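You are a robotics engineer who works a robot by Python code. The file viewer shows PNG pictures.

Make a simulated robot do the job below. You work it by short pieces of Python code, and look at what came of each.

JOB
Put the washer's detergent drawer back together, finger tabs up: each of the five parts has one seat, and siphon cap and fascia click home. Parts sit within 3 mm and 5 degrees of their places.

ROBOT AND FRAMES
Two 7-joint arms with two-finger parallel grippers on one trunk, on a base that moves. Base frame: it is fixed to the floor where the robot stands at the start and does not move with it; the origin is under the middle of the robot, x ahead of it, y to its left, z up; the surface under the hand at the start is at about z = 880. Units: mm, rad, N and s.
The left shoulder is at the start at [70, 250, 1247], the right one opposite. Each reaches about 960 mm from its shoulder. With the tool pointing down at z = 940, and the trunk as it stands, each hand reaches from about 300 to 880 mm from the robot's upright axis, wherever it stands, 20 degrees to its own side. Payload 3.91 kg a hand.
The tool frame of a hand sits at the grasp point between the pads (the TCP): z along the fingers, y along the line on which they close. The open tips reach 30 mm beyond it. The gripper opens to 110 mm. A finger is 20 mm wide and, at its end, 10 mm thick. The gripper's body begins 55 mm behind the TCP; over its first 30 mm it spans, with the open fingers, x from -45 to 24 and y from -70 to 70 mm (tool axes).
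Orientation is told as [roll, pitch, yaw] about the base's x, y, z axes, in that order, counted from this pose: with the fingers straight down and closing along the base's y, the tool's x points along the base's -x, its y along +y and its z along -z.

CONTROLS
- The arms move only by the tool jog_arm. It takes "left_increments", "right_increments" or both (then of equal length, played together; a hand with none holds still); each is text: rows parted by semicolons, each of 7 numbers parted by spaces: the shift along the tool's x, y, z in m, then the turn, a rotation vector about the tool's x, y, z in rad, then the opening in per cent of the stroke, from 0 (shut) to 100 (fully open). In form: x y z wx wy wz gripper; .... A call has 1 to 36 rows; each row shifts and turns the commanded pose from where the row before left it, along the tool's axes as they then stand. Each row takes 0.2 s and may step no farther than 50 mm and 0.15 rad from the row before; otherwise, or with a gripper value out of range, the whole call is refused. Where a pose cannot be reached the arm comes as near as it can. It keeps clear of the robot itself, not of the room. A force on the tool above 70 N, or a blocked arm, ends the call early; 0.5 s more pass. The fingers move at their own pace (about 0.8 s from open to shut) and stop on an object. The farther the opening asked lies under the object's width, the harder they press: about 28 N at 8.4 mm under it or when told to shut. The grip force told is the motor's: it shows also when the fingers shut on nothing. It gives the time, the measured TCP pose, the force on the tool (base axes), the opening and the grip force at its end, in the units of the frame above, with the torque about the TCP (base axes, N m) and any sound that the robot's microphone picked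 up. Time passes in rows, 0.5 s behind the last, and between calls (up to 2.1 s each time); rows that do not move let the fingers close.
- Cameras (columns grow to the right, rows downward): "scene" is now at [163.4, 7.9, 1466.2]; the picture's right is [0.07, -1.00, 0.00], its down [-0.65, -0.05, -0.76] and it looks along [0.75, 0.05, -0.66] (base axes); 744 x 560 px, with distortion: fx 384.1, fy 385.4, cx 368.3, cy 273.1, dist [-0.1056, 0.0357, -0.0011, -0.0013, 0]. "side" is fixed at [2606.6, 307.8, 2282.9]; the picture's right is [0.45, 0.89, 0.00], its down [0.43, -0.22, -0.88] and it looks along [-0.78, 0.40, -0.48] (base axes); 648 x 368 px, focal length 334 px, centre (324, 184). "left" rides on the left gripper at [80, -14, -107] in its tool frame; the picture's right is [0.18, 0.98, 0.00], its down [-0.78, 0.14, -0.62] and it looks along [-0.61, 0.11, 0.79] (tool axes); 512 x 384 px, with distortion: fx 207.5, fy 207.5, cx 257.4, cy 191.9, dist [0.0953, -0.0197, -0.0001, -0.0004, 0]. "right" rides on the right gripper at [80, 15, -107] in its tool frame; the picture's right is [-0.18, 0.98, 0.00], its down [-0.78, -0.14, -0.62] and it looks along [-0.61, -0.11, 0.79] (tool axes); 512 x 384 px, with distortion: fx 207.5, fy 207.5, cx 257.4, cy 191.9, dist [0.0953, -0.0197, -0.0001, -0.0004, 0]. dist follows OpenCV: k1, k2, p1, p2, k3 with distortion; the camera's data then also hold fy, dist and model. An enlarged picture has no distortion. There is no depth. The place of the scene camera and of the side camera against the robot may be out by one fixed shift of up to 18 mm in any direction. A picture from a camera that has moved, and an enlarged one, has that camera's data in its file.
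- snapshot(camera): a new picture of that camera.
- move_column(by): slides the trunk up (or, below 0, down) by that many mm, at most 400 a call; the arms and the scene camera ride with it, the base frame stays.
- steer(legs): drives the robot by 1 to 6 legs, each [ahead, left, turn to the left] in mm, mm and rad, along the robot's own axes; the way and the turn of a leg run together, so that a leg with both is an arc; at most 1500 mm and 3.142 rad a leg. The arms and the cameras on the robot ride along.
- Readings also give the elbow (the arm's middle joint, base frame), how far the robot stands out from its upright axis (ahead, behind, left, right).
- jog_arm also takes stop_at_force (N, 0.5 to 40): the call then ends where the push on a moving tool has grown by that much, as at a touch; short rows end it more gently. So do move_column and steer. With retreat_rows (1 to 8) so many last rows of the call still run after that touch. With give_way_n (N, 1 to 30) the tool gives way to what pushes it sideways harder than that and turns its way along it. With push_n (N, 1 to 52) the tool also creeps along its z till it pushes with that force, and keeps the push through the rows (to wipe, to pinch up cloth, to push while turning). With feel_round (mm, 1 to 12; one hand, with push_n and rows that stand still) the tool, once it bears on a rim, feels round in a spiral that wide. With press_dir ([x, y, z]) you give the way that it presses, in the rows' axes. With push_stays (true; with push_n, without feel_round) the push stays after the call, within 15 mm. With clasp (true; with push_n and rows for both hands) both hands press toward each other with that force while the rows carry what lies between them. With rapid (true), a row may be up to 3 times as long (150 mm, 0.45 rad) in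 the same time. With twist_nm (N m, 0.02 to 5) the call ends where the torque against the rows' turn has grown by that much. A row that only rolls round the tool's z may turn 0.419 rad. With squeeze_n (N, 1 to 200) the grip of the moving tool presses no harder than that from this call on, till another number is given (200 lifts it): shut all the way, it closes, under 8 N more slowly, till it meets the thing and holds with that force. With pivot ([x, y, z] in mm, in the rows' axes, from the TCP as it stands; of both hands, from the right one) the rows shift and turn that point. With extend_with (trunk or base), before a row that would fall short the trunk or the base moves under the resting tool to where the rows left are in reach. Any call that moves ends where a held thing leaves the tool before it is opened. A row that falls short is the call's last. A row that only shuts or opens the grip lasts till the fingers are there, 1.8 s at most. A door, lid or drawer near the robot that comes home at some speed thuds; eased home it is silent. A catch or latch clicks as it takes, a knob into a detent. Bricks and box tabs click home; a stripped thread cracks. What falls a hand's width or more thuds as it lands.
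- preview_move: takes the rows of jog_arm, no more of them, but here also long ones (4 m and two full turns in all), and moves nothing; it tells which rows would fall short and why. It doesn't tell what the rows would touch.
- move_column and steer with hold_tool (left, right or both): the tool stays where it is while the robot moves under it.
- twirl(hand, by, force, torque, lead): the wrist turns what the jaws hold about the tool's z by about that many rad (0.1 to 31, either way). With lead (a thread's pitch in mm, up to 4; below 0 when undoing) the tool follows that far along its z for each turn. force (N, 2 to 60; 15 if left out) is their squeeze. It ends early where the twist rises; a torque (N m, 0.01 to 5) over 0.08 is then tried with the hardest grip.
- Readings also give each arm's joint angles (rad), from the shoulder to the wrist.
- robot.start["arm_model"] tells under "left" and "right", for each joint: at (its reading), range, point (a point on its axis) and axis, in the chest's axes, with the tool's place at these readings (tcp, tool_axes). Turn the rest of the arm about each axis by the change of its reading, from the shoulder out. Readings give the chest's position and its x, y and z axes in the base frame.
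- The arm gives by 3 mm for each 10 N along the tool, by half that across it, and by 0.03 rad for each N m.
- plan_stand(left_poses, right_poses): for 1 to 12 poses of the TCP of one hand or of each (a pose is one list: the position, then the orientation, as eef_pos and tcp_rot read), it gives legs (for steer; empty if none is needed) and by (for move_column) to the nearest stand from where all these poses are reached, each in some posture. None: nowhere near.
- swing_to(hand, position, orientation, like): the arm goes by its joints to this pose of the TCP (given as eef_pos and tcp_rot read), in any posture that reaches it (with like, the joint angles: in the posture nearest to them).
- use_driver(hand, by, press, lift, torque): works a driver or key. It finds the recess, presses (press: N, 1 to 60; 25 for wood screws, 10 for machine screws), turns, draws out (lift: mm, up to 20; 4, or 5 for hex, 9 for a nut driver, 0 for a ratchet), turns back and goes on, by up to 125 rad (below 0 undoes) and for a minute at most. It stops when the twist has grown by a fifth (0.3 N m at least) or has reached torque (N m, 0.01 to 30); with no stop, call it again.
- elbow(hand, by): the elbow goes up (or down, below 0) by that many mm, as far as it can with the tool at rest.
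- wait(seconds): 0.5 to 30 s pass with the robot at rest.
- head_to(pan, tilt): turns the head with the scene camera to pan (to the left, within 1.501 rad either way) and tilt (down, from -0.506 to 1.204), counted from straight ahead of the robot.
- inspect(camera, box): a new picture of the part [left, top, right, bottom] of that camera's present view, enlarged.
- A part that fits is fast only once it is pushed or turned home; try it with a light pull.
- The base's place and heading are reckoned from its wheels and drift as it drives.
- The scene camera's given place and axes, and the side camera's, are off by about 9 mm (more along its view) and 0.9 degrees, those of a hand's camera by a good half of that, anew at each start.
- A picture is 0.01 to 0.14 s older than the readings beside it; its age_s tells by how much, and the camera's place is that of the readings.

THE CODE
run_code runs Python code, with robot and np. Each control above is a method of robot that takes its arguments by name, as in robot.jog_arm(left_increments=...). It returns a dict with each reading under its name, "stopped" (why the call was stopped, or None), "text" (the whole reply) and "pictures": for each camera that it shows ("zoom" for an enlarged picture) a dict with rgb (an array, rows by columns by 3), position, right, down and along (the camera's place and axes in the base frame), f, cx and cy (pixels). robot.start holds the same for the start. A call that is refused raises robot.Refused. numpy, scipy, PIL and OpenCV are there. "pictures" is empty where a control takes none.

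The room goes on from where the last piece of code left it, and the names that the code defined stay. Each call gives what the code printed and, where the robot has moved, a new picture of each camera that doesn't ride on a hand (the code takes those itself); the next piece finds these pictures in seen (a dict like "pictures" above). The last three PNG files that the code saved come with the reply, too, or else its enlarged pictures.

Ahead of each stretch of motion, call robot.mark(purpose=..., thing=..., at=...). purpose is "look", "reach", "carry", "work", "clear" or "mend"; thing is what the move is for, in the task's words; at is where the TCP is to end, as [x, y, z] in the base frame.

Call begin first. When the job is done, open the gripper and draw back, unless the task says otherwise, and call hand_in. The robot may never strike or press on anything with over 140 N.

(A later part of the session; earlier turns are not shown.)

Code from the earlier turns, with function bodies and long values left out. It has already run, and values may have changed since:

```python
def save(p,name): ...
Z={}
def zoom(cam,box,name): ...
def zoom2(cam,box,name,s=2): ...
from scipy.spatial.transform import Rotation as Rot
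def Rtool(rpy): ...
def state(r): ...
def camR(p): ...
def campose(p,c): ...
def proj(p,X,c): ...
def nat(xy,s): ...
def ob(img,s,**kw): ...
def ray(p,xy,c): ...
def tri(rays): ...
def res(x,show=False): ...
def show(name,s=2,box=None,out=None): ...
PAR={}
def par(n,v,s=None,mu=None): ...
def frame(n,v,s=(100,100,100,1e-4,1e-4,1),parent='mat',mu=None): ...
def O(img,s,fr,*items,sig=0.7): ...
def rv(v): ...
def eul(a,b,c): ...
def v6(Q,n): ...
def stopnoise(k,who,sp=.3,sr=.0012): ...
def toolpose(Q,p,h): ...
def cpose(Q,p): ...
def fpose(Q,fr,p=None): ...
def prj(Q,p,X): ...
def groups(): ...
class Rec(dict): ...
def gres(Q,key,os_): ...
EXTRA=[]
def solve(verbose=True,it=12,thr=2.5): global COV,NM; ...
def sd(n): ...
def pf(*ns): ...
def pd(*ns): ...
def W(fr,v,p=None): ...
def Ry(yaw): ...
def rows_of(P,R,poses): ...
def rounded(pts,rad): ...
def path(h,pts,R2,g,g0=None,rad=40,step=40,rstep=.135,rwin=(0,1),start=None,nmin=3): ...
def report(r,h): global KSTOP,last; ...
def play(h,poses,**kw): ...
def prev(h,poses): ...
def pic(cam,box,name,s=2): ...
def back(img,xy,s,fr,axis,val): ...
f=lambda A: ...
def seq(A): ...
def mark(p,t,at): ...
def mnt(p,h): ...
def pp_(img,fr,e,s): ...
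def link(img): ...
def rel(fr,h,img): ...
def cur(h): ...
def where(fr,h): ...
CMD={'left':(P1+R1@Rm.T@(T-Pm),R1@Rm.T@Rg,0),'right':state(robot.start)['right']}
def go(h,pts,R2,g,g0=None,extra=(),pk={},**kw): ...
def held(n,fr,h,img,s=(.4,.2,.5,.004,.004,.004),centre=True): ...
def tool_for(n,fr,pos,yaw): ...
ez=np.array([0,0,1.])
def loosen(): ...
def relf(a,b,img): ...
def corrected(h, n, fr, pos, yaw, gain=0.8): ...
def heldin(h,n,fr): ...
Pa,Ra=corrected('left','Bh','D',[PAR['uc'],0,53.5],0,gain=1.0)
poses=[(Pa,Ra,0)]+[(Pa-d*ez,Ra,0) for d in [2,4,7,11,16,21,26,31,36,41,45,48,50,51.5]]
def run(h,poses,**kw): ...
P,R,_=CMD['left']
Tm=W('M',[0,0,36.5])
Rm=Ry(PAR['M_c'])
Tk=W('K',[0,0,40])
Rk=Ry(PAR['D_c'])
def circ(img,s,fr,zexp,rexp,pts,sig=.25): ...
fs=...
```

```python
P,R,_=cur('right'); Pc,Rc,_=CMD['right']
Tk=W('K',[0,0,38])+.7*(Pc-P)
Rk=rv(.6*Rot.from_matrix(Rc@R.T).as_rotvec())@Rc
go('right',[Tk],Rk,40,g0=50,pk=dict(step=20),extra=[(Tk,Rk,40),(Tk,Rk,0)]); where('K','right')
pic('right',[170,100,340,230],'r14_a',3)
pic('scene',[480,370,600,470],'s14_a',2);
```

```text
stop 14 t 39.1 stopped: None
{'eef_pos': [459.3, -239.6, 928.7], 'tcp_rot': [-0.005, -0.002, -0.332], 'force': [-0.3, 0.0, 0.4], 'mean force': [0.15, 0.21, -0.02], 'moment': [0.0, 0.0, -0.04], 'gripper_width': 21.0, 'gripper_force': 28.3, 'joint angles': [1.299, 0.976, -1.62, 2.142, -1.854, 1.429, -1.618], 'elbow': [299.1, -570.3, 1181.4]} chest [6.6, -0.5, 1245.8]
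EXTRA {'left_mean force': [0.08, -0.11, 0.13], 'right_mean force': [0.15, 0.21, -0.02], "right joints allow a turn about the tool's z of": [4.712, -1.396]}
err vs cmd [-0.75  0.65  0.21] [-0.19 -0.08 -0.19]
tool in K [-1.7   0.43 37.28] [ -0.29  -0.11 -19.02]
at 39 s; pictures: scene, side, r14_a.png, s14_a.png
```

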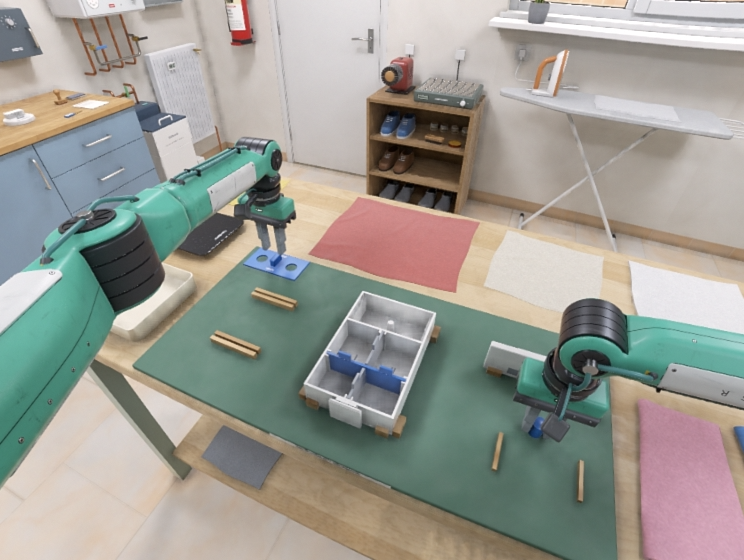

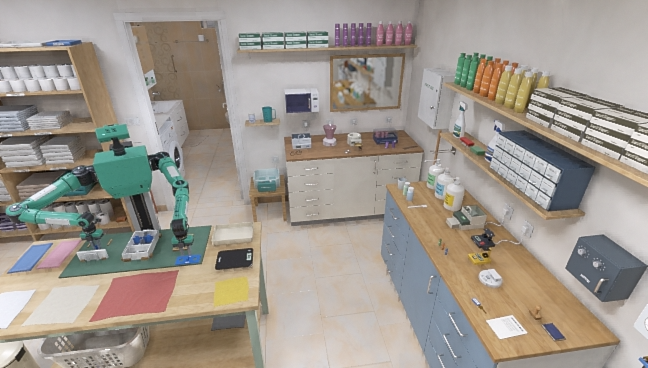

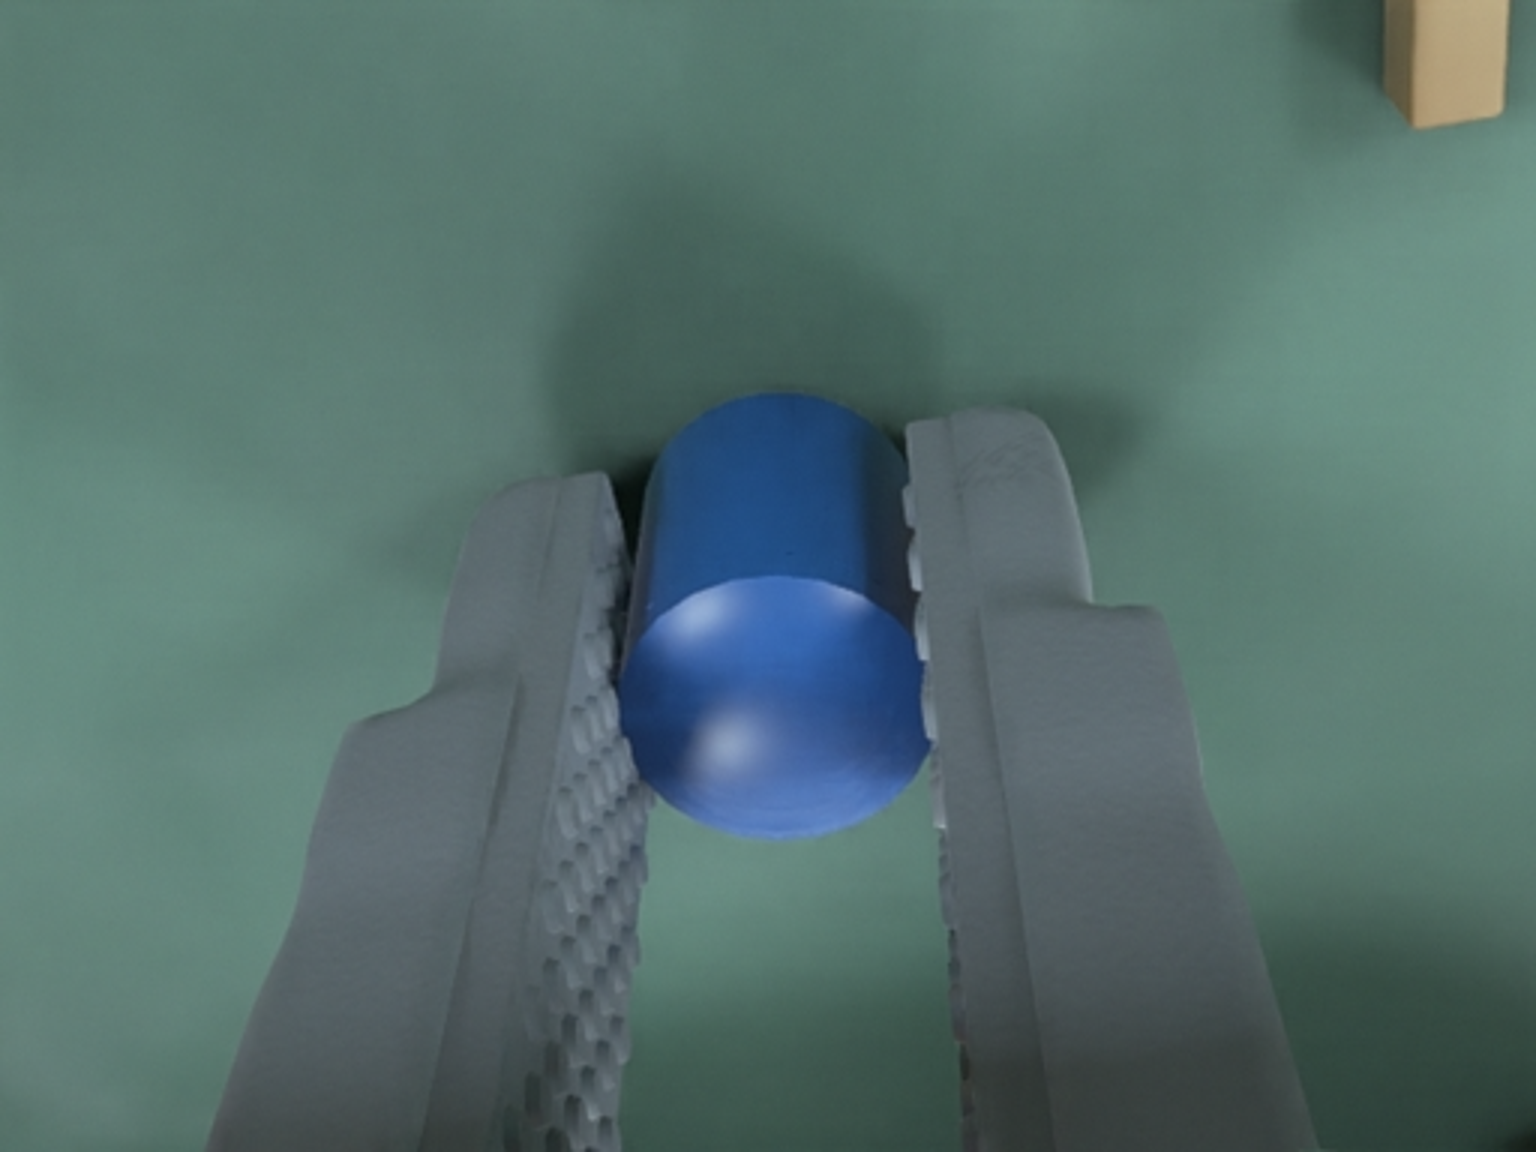

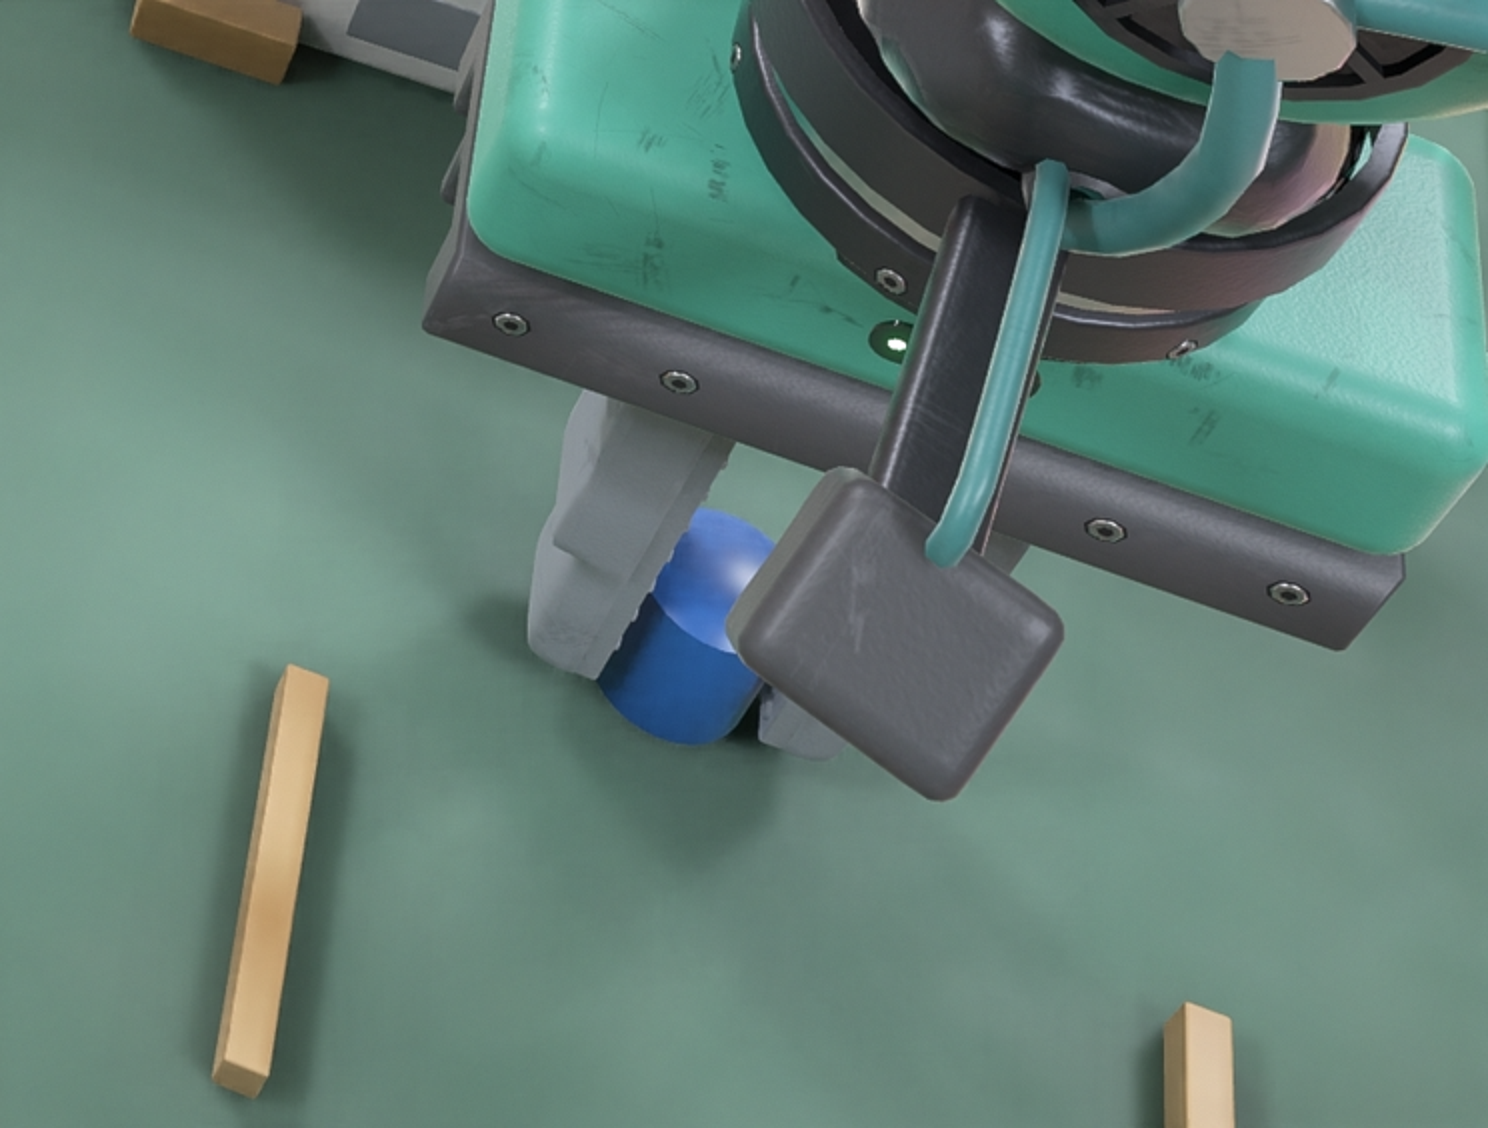

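```python
link('r14_a');link('s14_a');loosen()
O('s14_a',2,'right','sx,s2,sz',(511,323),'sx,s1,sz',(679,382),'sx,-s1,sz',(1106,530),'sx,-s2,sz',(1289,594),'fa,w/2+fd,fz',(596,680),'fa,-w/2-fd,fz',(758,740))
O('r14_a',3,'right','fa,-w/2-fd,fz',(606,471),'fa,w/2+fd,fz',(905,424),sig=1)
t,e=held('Ch','K','right','r14_a')
frame('Ch',[t[0],0,t[2],np.pi,0,np.pi],(.7,.3,.5,.004,.004,1e-4),parent='right')
fs=[circ('r14_a',3,'Ch','Kh','Kr',[(778,576),(620,697),(780,840)]),circ('r14_a',3,'Ch','0','Kr',[(780,391)]),circ('s14_a',2,'Ch','0','Kr',[(688,744)]),circ('s14_a',2,'Ch','Kh','Kr',[(705,509)])]
solve(); pf('Ch'); print([f_(PAR) for f_ in fs])
Pt,Rt=tool_for('Ch','D',[PAR['tu'],0,40],0); Pe,_=tool_for('Ch','D',[PAR['tu'],0,7],0)
mark('carry','siphon cap',Pe)
go('right',[CMD['right'][0]+90*ez,Pt+45*ez,Pt],Rt,0,pk=dict(step=32,rad=30))
heldin('right','Ch','D')
pic('right',[90,0,430,250],'r15_a',3)
pic('scene',[300,260,450,400],'s15_a',2);
```

```text
[-1.67  0.33 37.28] [-179.69   -0.01  160.98]
rms 0.5929629633586601
  out ('s_front', 'D') Tf+Tc,-Tw+Tc,Tt [ 2.66 -1.28]
  out ('s_front', 'D') t+rd,g+rt,Hr [-1.91 -0.38]
  out ('s7_a', 'B') bt,bl,bh [ 2.02 -1.77]
Ch [-0.76  0.11 37.59] [179.97  -0.02 180.  ] +- [0.31 0.2  0.43] [0.22 0.22 0.01]
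[array([-0.4 , -0.55,  0.14]), array([0.5]), array([0.05]), array([-0.65])]
stop 15 t 43.6 stopped: None
{'eef_pos': [641.7, -7.3, 969.6], 'tcp_rot': [0.002, -0.001, -0.325], 'force': [-1.0, 0.0, 0.0], 'moment': [-0.01, 0.03, 0.02], 'gripper_width': 21.0, 'gripper_force': 28.1, 'joint angles': [1.424, 0.255, -1.571, 1.372, -1.707, 1.501, -1.696], 'elbow': [455.2, -333.0, 1191.4]} chest [6.7, 0.7, 1247.1]
EXTRA {"right joints allow a turn about the tool's z of": [4.712, -1.222]}
err vs cmd [-2.25 -0.44  0.55] [ 0.07 -0.07  0.07]
Ch in D [186.56  -1.08  40.55] [ 0.09 -0.04  0.07]
at 44 s; pictures: scene, side, r15_a.png, s15_a.png
```

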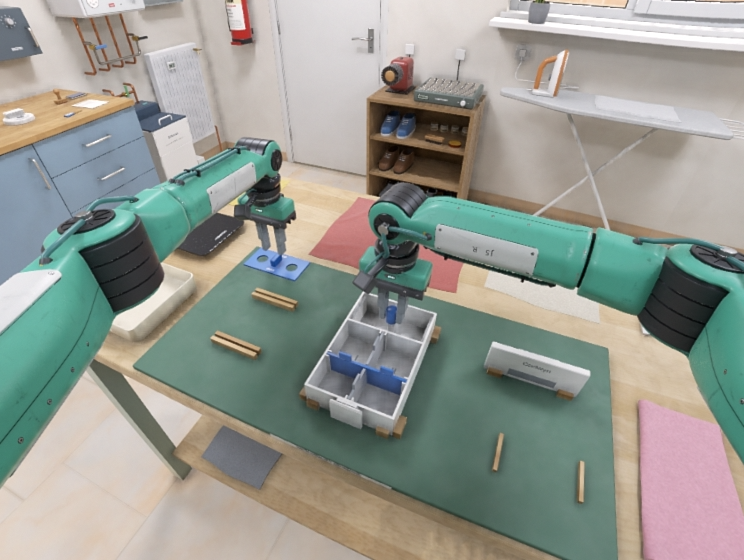

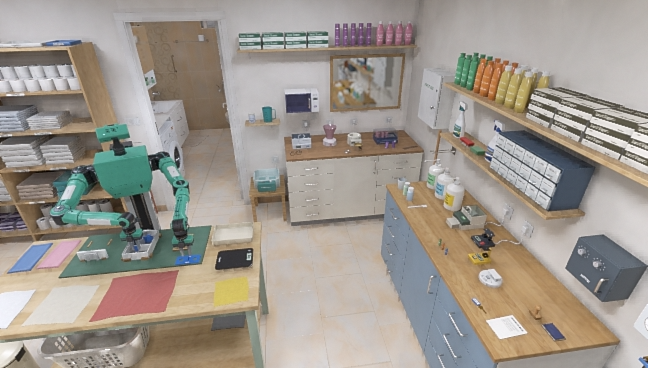

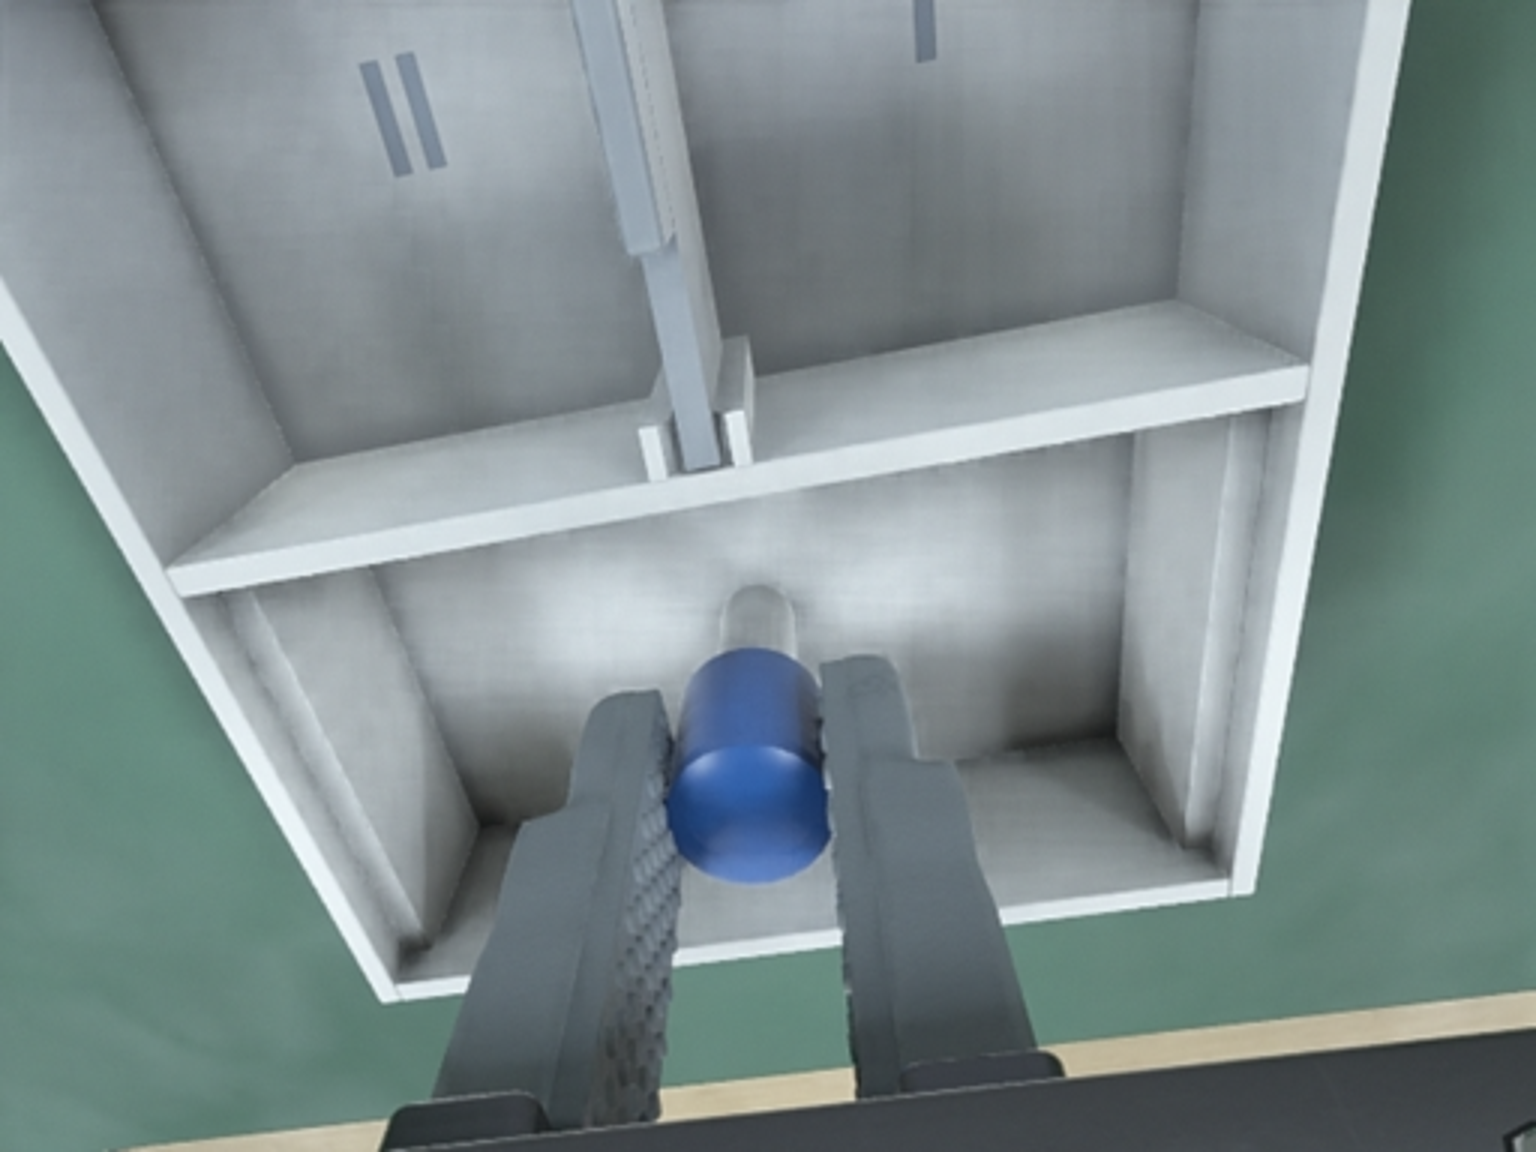

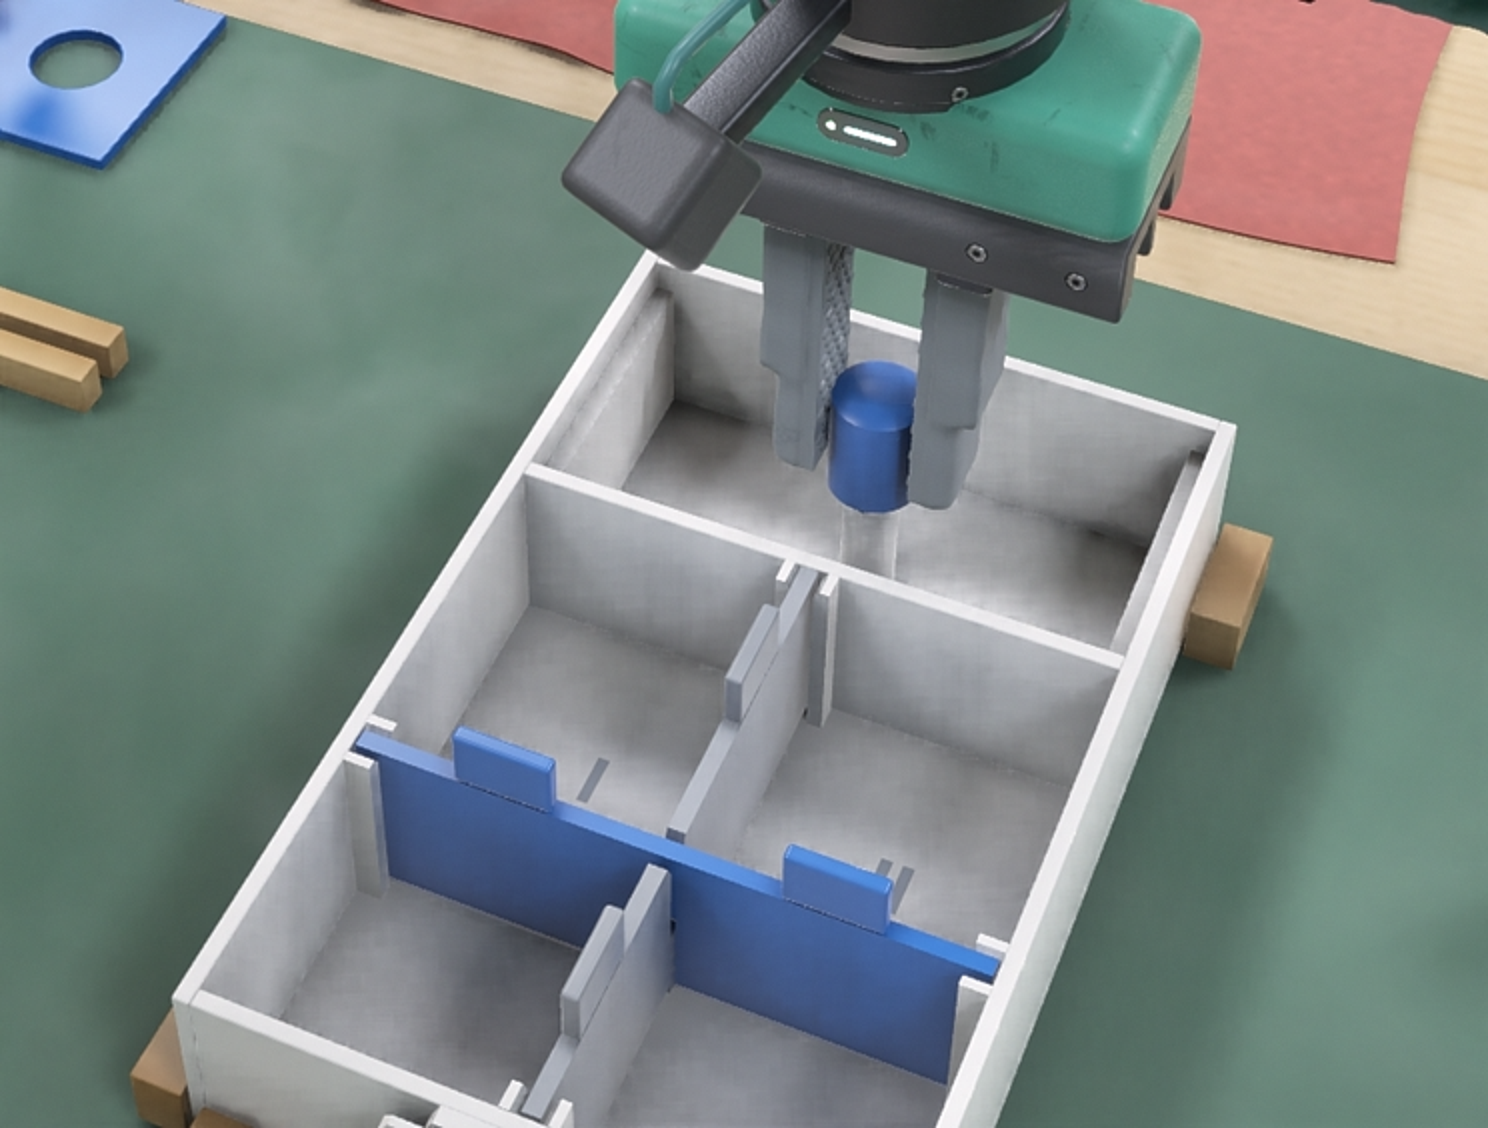

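```python
link('r15_a');link('s15_a');loosen()
O('r15_a',3,'D','L,-W,H',(383,1003),'L,W,H',(1253,892),'Lm,-W+t,H',(165,570),'Lm+t,-W+t,H',(182,598),'Lm,W-t,H',(1309,364),'Lm+t,W-t,H',(1304,401),'Iu,IIa,zf',(421,112),'Iu,IIb,zf',(387,120),'Lm,-W+t,zf',(294,463),'Lm,W-t,zf',(1176,299),sig=.5)
O('s15_a',2,'D','0,W,H',(172,998),'L,-W,H',(1236,426),'Lm,-W+t,H',(1118,670),'Lm,W-t,H',(525,474),'Iu,Iv,zf',(593,780))
O('s15_a',2,'right','sx,-s1,sz',(977,253),'sx,-s2,sz',(1077,282))
fs=[circ('r15_a',3,'Ch','Kh','Kr',[(750,745),(667,805),(752,884)]),circ('r15_a',3,'Ch','0','Kr',[(752,647)]),circ('s15_a',2,'Ch','0','Kr',[(877,513),(828,472)]),circ('s15_a',2,'Ch','Kh','Kr',[(880,361),(832,395)])]
solve(); pf('Ch','D','ntright15'); print([f_(PAR) for f_ in fs]); pd('tu','tv','tz','L','Lm','t')
relf('Ch','D','r15_a');
```

```text
rms 0.5881255135145924
  out ('s_front', 'D') Tf+Tc,-Tw+Tc,Tt [ 2.65 -1.28]
  out ('s_front', 'D') t+rd,g+rt,Hr [-1.93 -0.43]
  out ('s7_a', 'B') bt,bl,bh [ 2.02 -1.77]
Ch [-0.92 -0.03 37.85] [179.95  -0.05 180.  ] +- [0.26 0.15 0.36] [0.21 0.21 0.01]
D [466.05  53.45   0.  ] [  0.     0.   -18.71] +- [0.16 0.16 0.01] [0.01 0.01 0.03]
ntright15 [0.82 0.23 0.19] [ 0.04 -0.01  0.08] +- [0.19 0.17 0.21] [0.06 0.06 0.06]
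[array([-0.3 , -0.33, -0.23]), array([0.51]), array([-0.29, -0.79]), array([-0.52, -0.26])]
{'tu': np.float64(188.5), 'tv': np.float64(-0.0), 'tz': np.float64(31.7), 'L': np.float64(228.2), 'Lm': np.float64(149.2), 't': np.float64(3.9)}
Ch in D [187.52  -0.63  40.44] [ 0.11 -0.    0.17]
at 44 s; pictures: none, as the robot has not moved
```

```python
Pa,Ra=corrected('right','Ch','D',[188.6,0,36],0,gain=.8)
print(Pa-CMD['right'][0])
poses=[(Pa,Ra,0)]+[(Pa-d*ez,Ra,0) for d in [3,6,9,13,17,21,24,26,28,30,32]]
r=run('right',poses,stop_at_force=6); heldin('right','Ch','D')
print([l for l in r['text'].split('\n') if 'sound' in l or 'click' in l or 'hear' in l])
pic('right',[170,100,340,230],'r16_a',2);
```

```text
[ 0.97  0.28 -4.29]
stop 16 t 46.6 stopped: stopped in row 12 (right hand): the force on the tool changed by as much as was asked; the commanded pose now lies on the row's line, as far along as the tool got
{'eef_pos': [644.0, -5.7, 937.5], 'tcp_rot': [-0.001, -0.001, -0.329], 'force': [-0.3, -1.0, -0.2], 'moment': [-0.02, 0.01, 0.02], 'gripper_width': 21.0, 'gripper_force': 27.9, 'joint angles': [1.384, 0.241, -1.593, 1.339, -1.737, 1.463, -1.705], 'elbow': [456.4, -325.7, 1174.5]} chest [6.6, 0.5, 1247.1]
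EXTRA {"right joints allow a turn about the tool's z of": [5.061, -1.222], 'stopped in row 12 (right hand)': "the force on the tool changed by as much as was asked; the commanded pose now lies on the row's line, as far along as the tool got"}
err vs cmd [-0.91  0.88  4.74] [-0.02 -0.03 -0.01]
Ch in D [188.48   0.99   8.15] [-0.11 -0.01 -0.14]
[]
at 47 s; pictures: scene, side, r16_a.png
```

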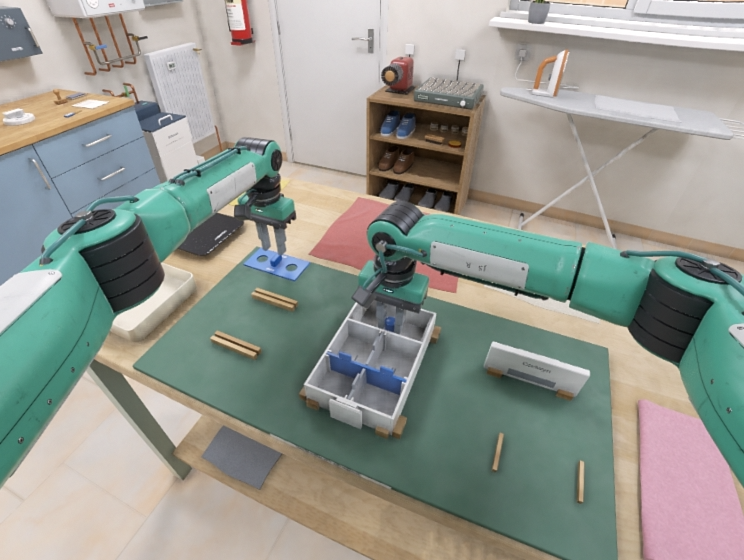

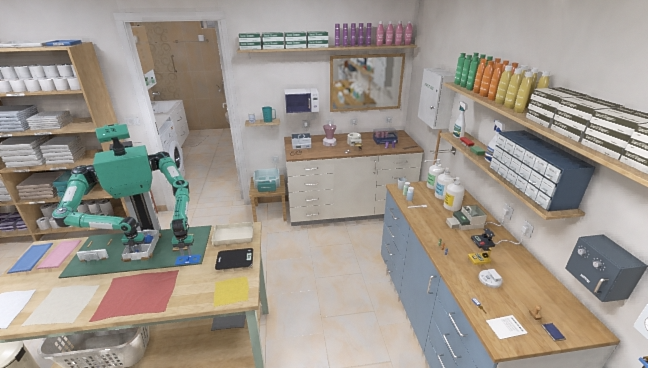

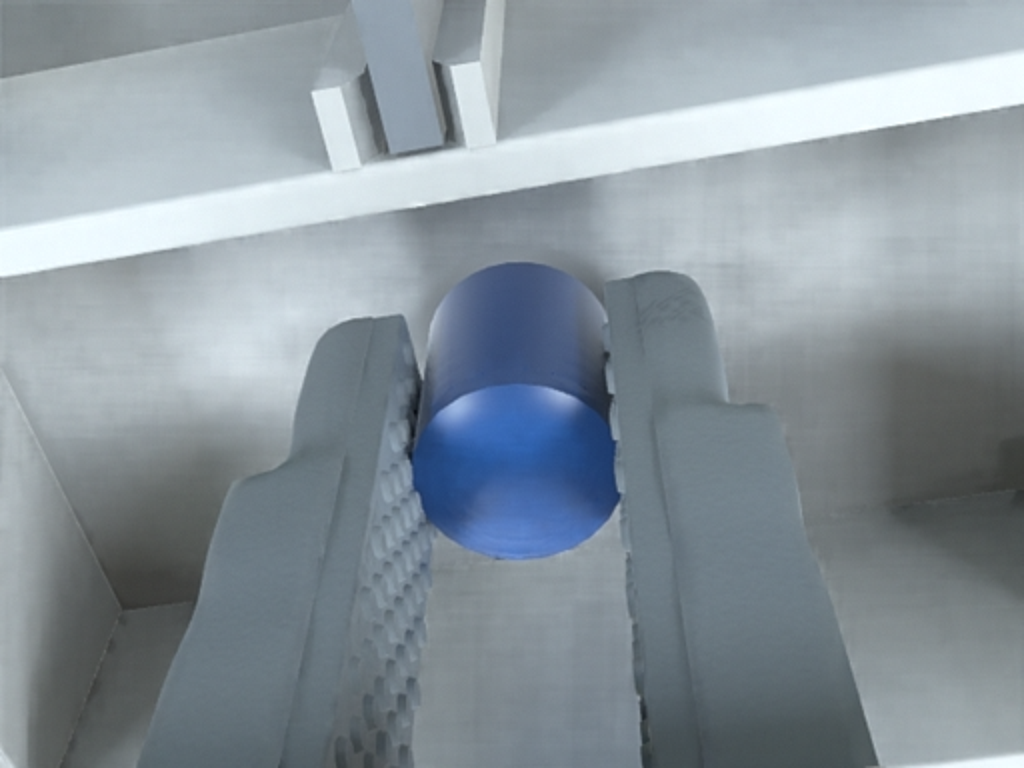

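```python
P,R,_=CMD['right']; ev=W('D',[0,1,0])-W('D',[0,0,0]); eu=W('D',[1,0,0])-W('D',[0,0,0])
P=P-.5*ev
mark('work','siphon cap',P-2*ez)
r=run('right',[(P-d*ez,R,0) for d in [1.5,3,4.5,6,7,8,9,10,11,12]],stop_at_force=25); heldin('right','Ch','D')
print([l for l in r['text'].split('\n') if not l.startswith(('left','right'))])
pic('right',[170,100,340,230],'r17_a',2);
```

```text
stop 17 t 49.0 stopped: None
{'eef_pos': [645.1, -7.1, 936.7], 'tcp_rot': [0.002, -0.003, -0.327], 'force': [-0.9, -1.1, 21.6], 'moment': [-0.05, -0.03, 0.04], 'gripper_width': 20.9, 'gripper_force': 27.5, 'joint angles': [1.381, 0.241, -1.595, 1.333, -1.742, 1.456, -1.71], 'elbow': [454.7, -327.1, 1173.4]} chest [3.2, 0.4, 1247.3]
EXTRA {"right joints allow a turn about the tool's z of": [5.061, -1.222], 'heard': 'snap'}
err vs cmd [ 0.35 -0.05 11.2 ] [ 0.11 -0.2   0.1 ]
Ch in D [190.05   0.13   7.35] [ 0.06 -0.12 -0.03]
['time_s: 49.0', 'trunk travel left (down, up): [-683.0, 257.0]', 'robot x, y, heading: [-0.3, -2.2, -0.002]', 'stands out: [877.0, 290.0, 384.0, 397.0]', 'chest position: [3.2, 0.4, 1247.3]', 'chest axes: [[1.0, 0.0001, -0.0031], [-0.0001, 1.0, -0.0003], [0.0031, 0.0003, 1.0]]', 'head pan, tilt: [0.07, 0.71]', 'heard: snap']
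at 49 s; pictures: scene, side, r17_a.png
```

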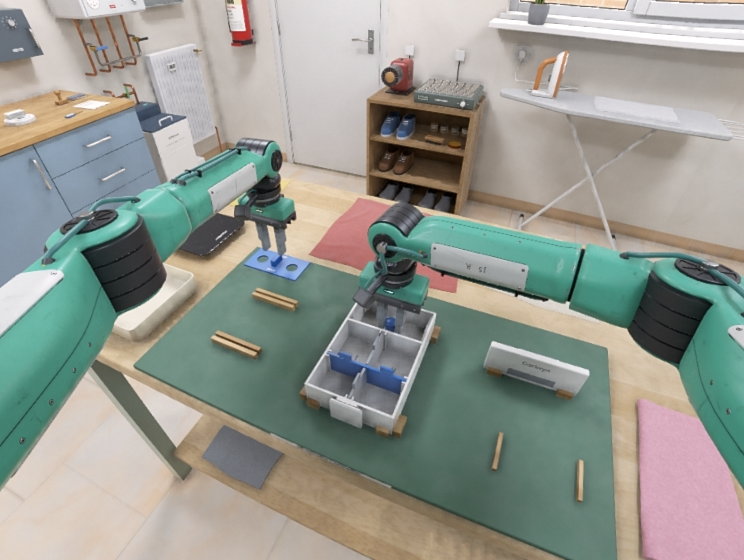

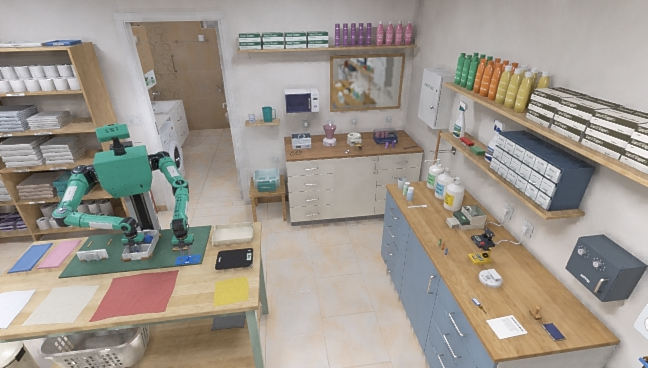

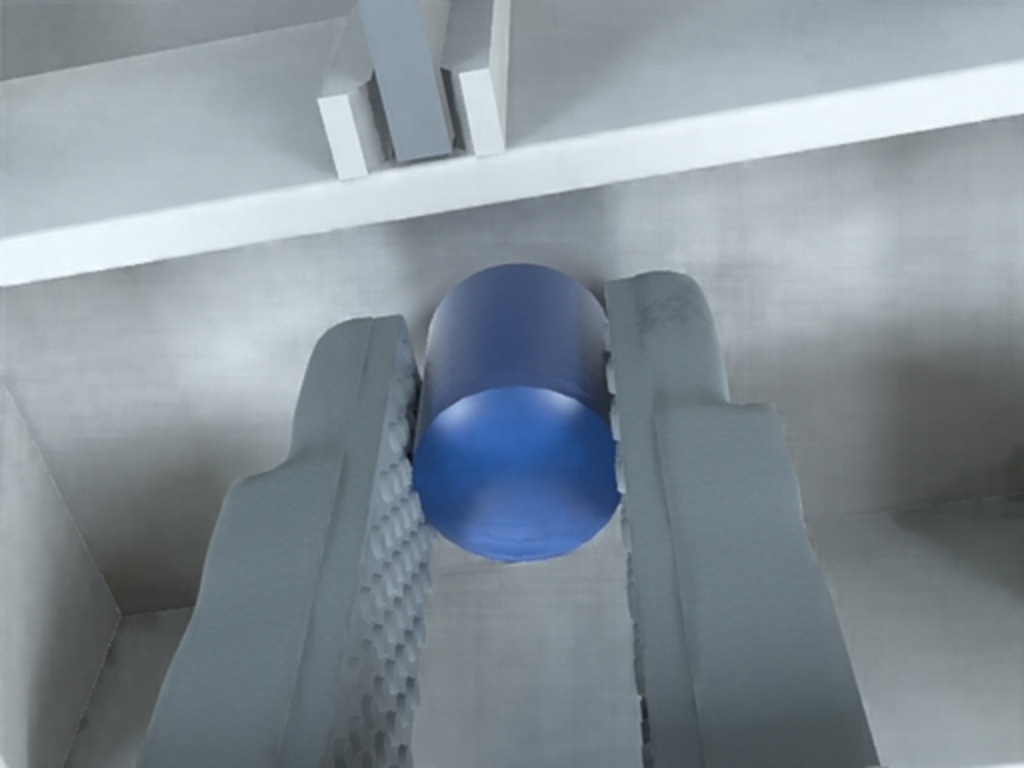

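```python
P,R,_=CMD['right']
mark('work','siphon cap',P+12*ez)
r=run('right',[(P+d*ez,R,0) for d in [5,10,13,14.5,14.5,14.5]]); heldin('right','Ch','D')
pic('right',[170,100,340,230],'r18_a',2)
pic('scene',[300,260,450,400],'s18_a',2);
```

```text
stop 18 t 50.3 stopped: None
{'eef_pos': [643.2, -7.5, 940.6], 'tcp_rot': [-0.001, -0.005, -0.328], 'force': [-0.1, 0.7, -4.0], 'mean force': [-0.39, 0.12, -4.06], 'moment': [-0.01, -0.23, 0.02], 'gripper_width': 20.7, 'gripper_force': 28.3, 'joint angles': [1.389, 0.246, -1.595, 1.349, -1.74, 1.463, -1.698], 'elbow': [456.0, -328.3, 1175.0]} chest [7.2, 0.7, 1247.1]
EXTRA {'left_mean force': [0.17, 0.01, -0.06], 'right_mean force': [-0.39, 0.12, -4.06], "right joints allow a turn about the tool's z of": [5.061, -1.222]}
err vs cmd [-1.55 -0.45  0.6 ] [-0.09 -0.25  0.04]
Ch in D [188.45  -0.97  11.25] [-0.11 -0.23 -0.08]
at 50 s; pictures: scene, side, r18_a.png, s18_a.png
```

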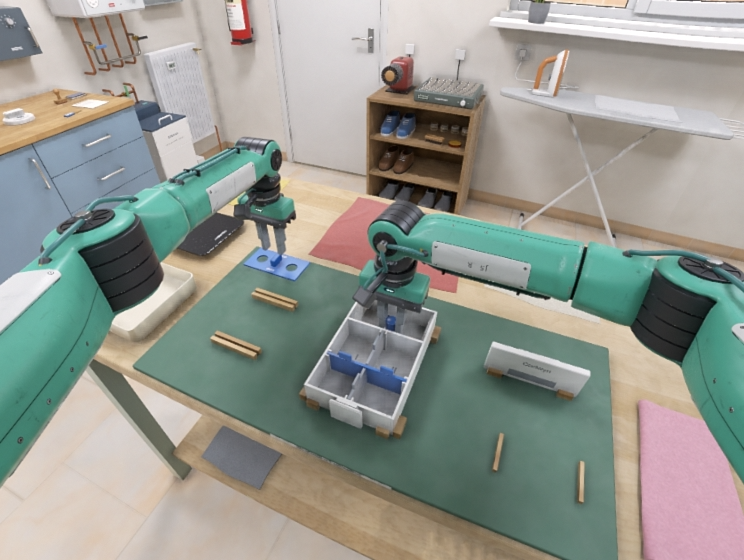

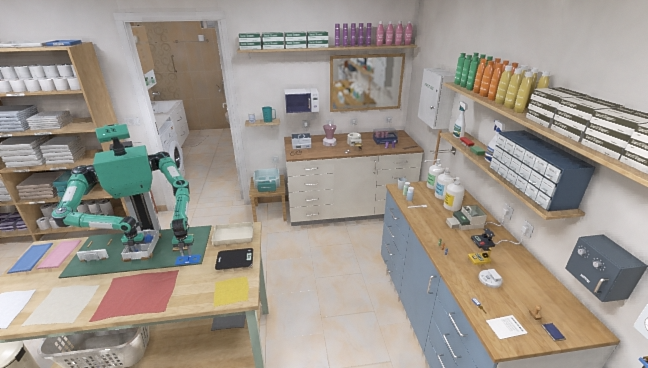

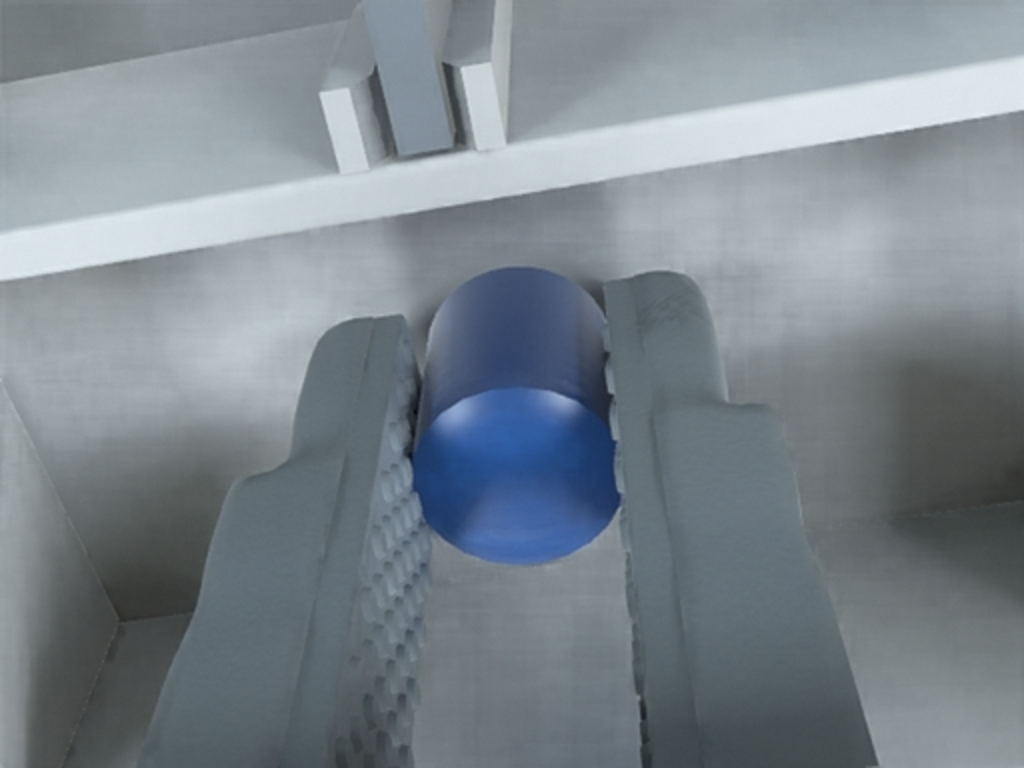

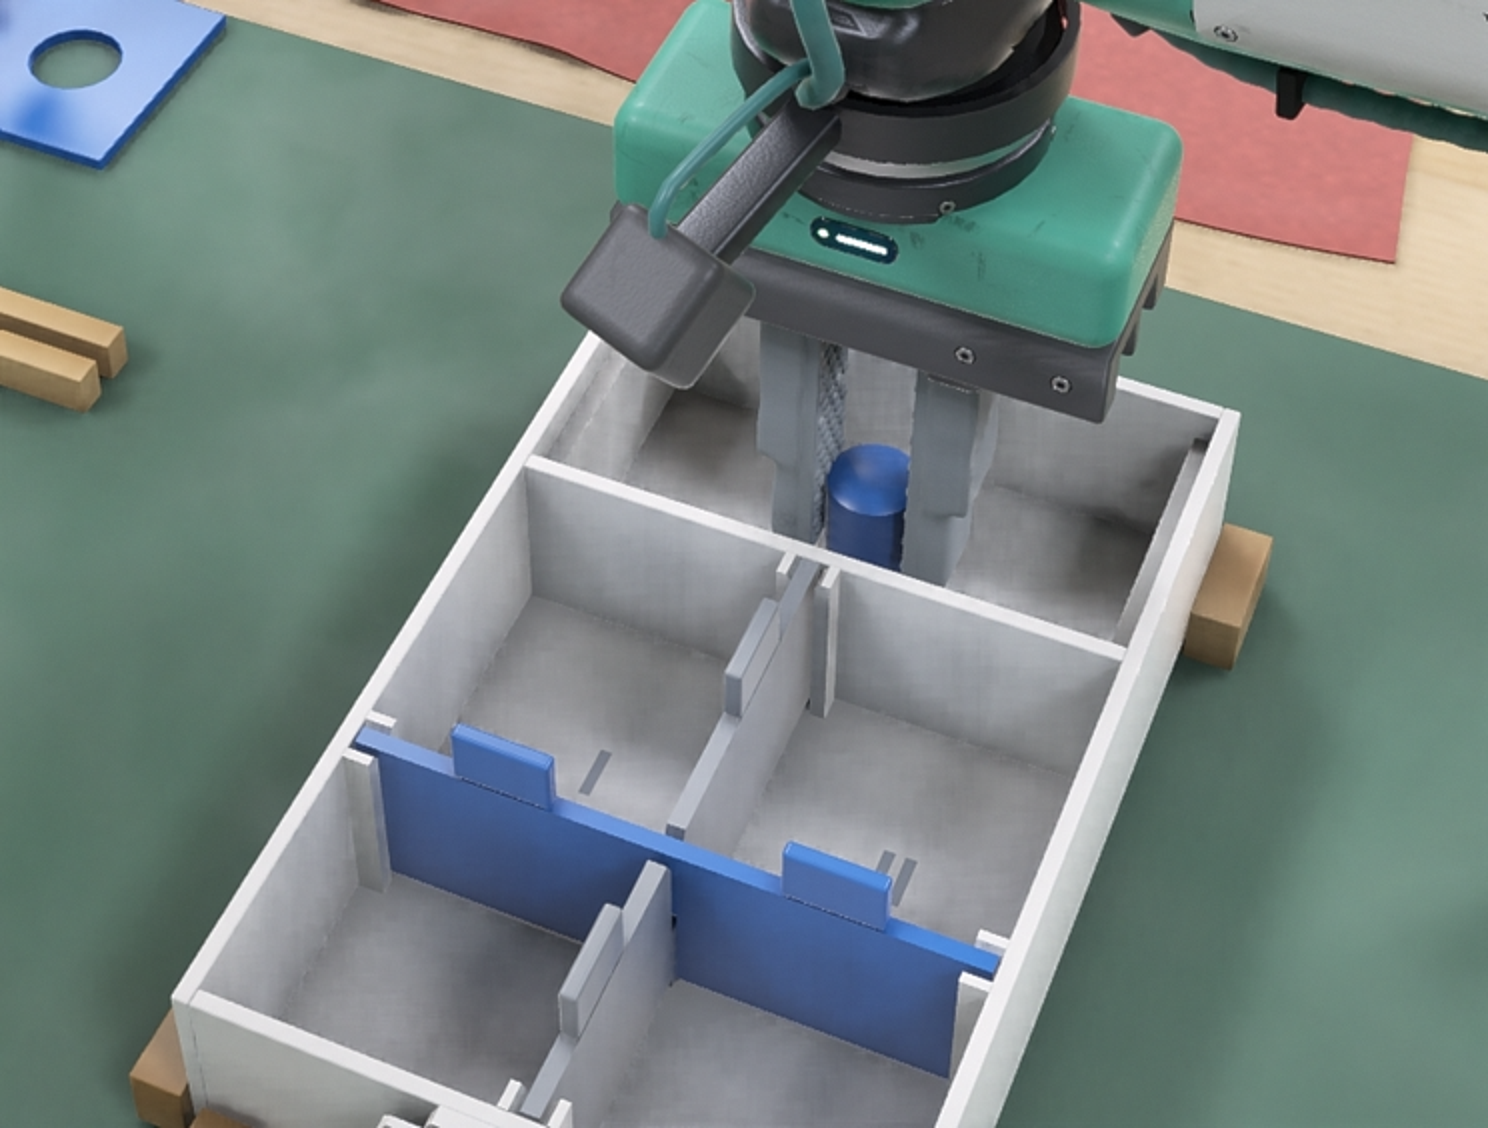

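```python
P,R,_=CMD['right']; P=P-3.8*ez
mark('clear','siphon cap',P+75*ez)
run('right',[(P+1.9*ez,R,0),(P,R,0),(P,R,0),(P,R,38)])
Tf_=W('F',[6,0,86]); Rf_=Ry(PAR['F_c']-np.pi/2)
mark('reach','fascia',Tf_)
go('right',[P+90*ez,Tf_+50*ez,Tf_+22*ez],Rf_,38,pk=dict(rwin=(.2,.93),step=32,rad=28))
where('F','right')
pic('right',[70,0,440,260],'r20_a',3)
pic('scene',[470,300,610,420],'s20_a',2)
pic('scene',[290,285,445,435],'s20_b',2);
```

```text
stop 19 t 51.4 stopped: None
{'eef_pos': [642.9, -6.7, 937.4], 'tcp_rot': [0.003, 0.006, -0.329], 'force': [-0.3, 0.2, 0.1], 'mean force': [0.7, -0.47, -0.42], 'moment': [-0.02, -0.01, 0.03], 'gripper_width': 37.9, 'gripper_force': 0.1, 'joint angles': [1.382, 0.244, -1.593, 1.34, -1.733, 1.461, -1.707], 'elbow': [455.5, -331.0, 1171.9]} chest [6.7, 0.8, 1247.2]
EXTRA {'left_mean force': [0.19, 0.72, -0.22], 'right_mean force': [0.7, -0.47, -0.42], "right joints allow a turn about the tool's z of": [5.061, -1.222]}
err vs cmd [-1.85  0.35  1.2 ] [ 0.33  0.27 -0.01]
stop 20 t 56.5 stopped: None
{'eef_pos': [555.4, -251.4, 1000.2], 'tcp_rot': [-0.001, 0.002, -1.89], 'force': [0.5, -0.3, -0.4], 'moment': [0.02, -0.01, -0.04], 'gripper_width': 37.9, 'gripper_force': 0.0, 'joint angles': [1.388, 0.895, -1.478, 1.894, -1.698, 1.553, -0.258], 'elbow': [329.4, -550.7, 1199.9]} chest [5.4, -0.7, 1246.5]
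EXTRA {"right joints allow a turn about the tool's z of": [3.316, -2.618]}
err vs cmd [-1.4   0.63  0.71] [0.13 0.02 0.25]
tool in F [  4.46   0.15 108.71] [ -0.02   0.11 -89.75]
at 57 s; pictures: scene, side, r20_a.png, s20_a.png, s20_b.png
```

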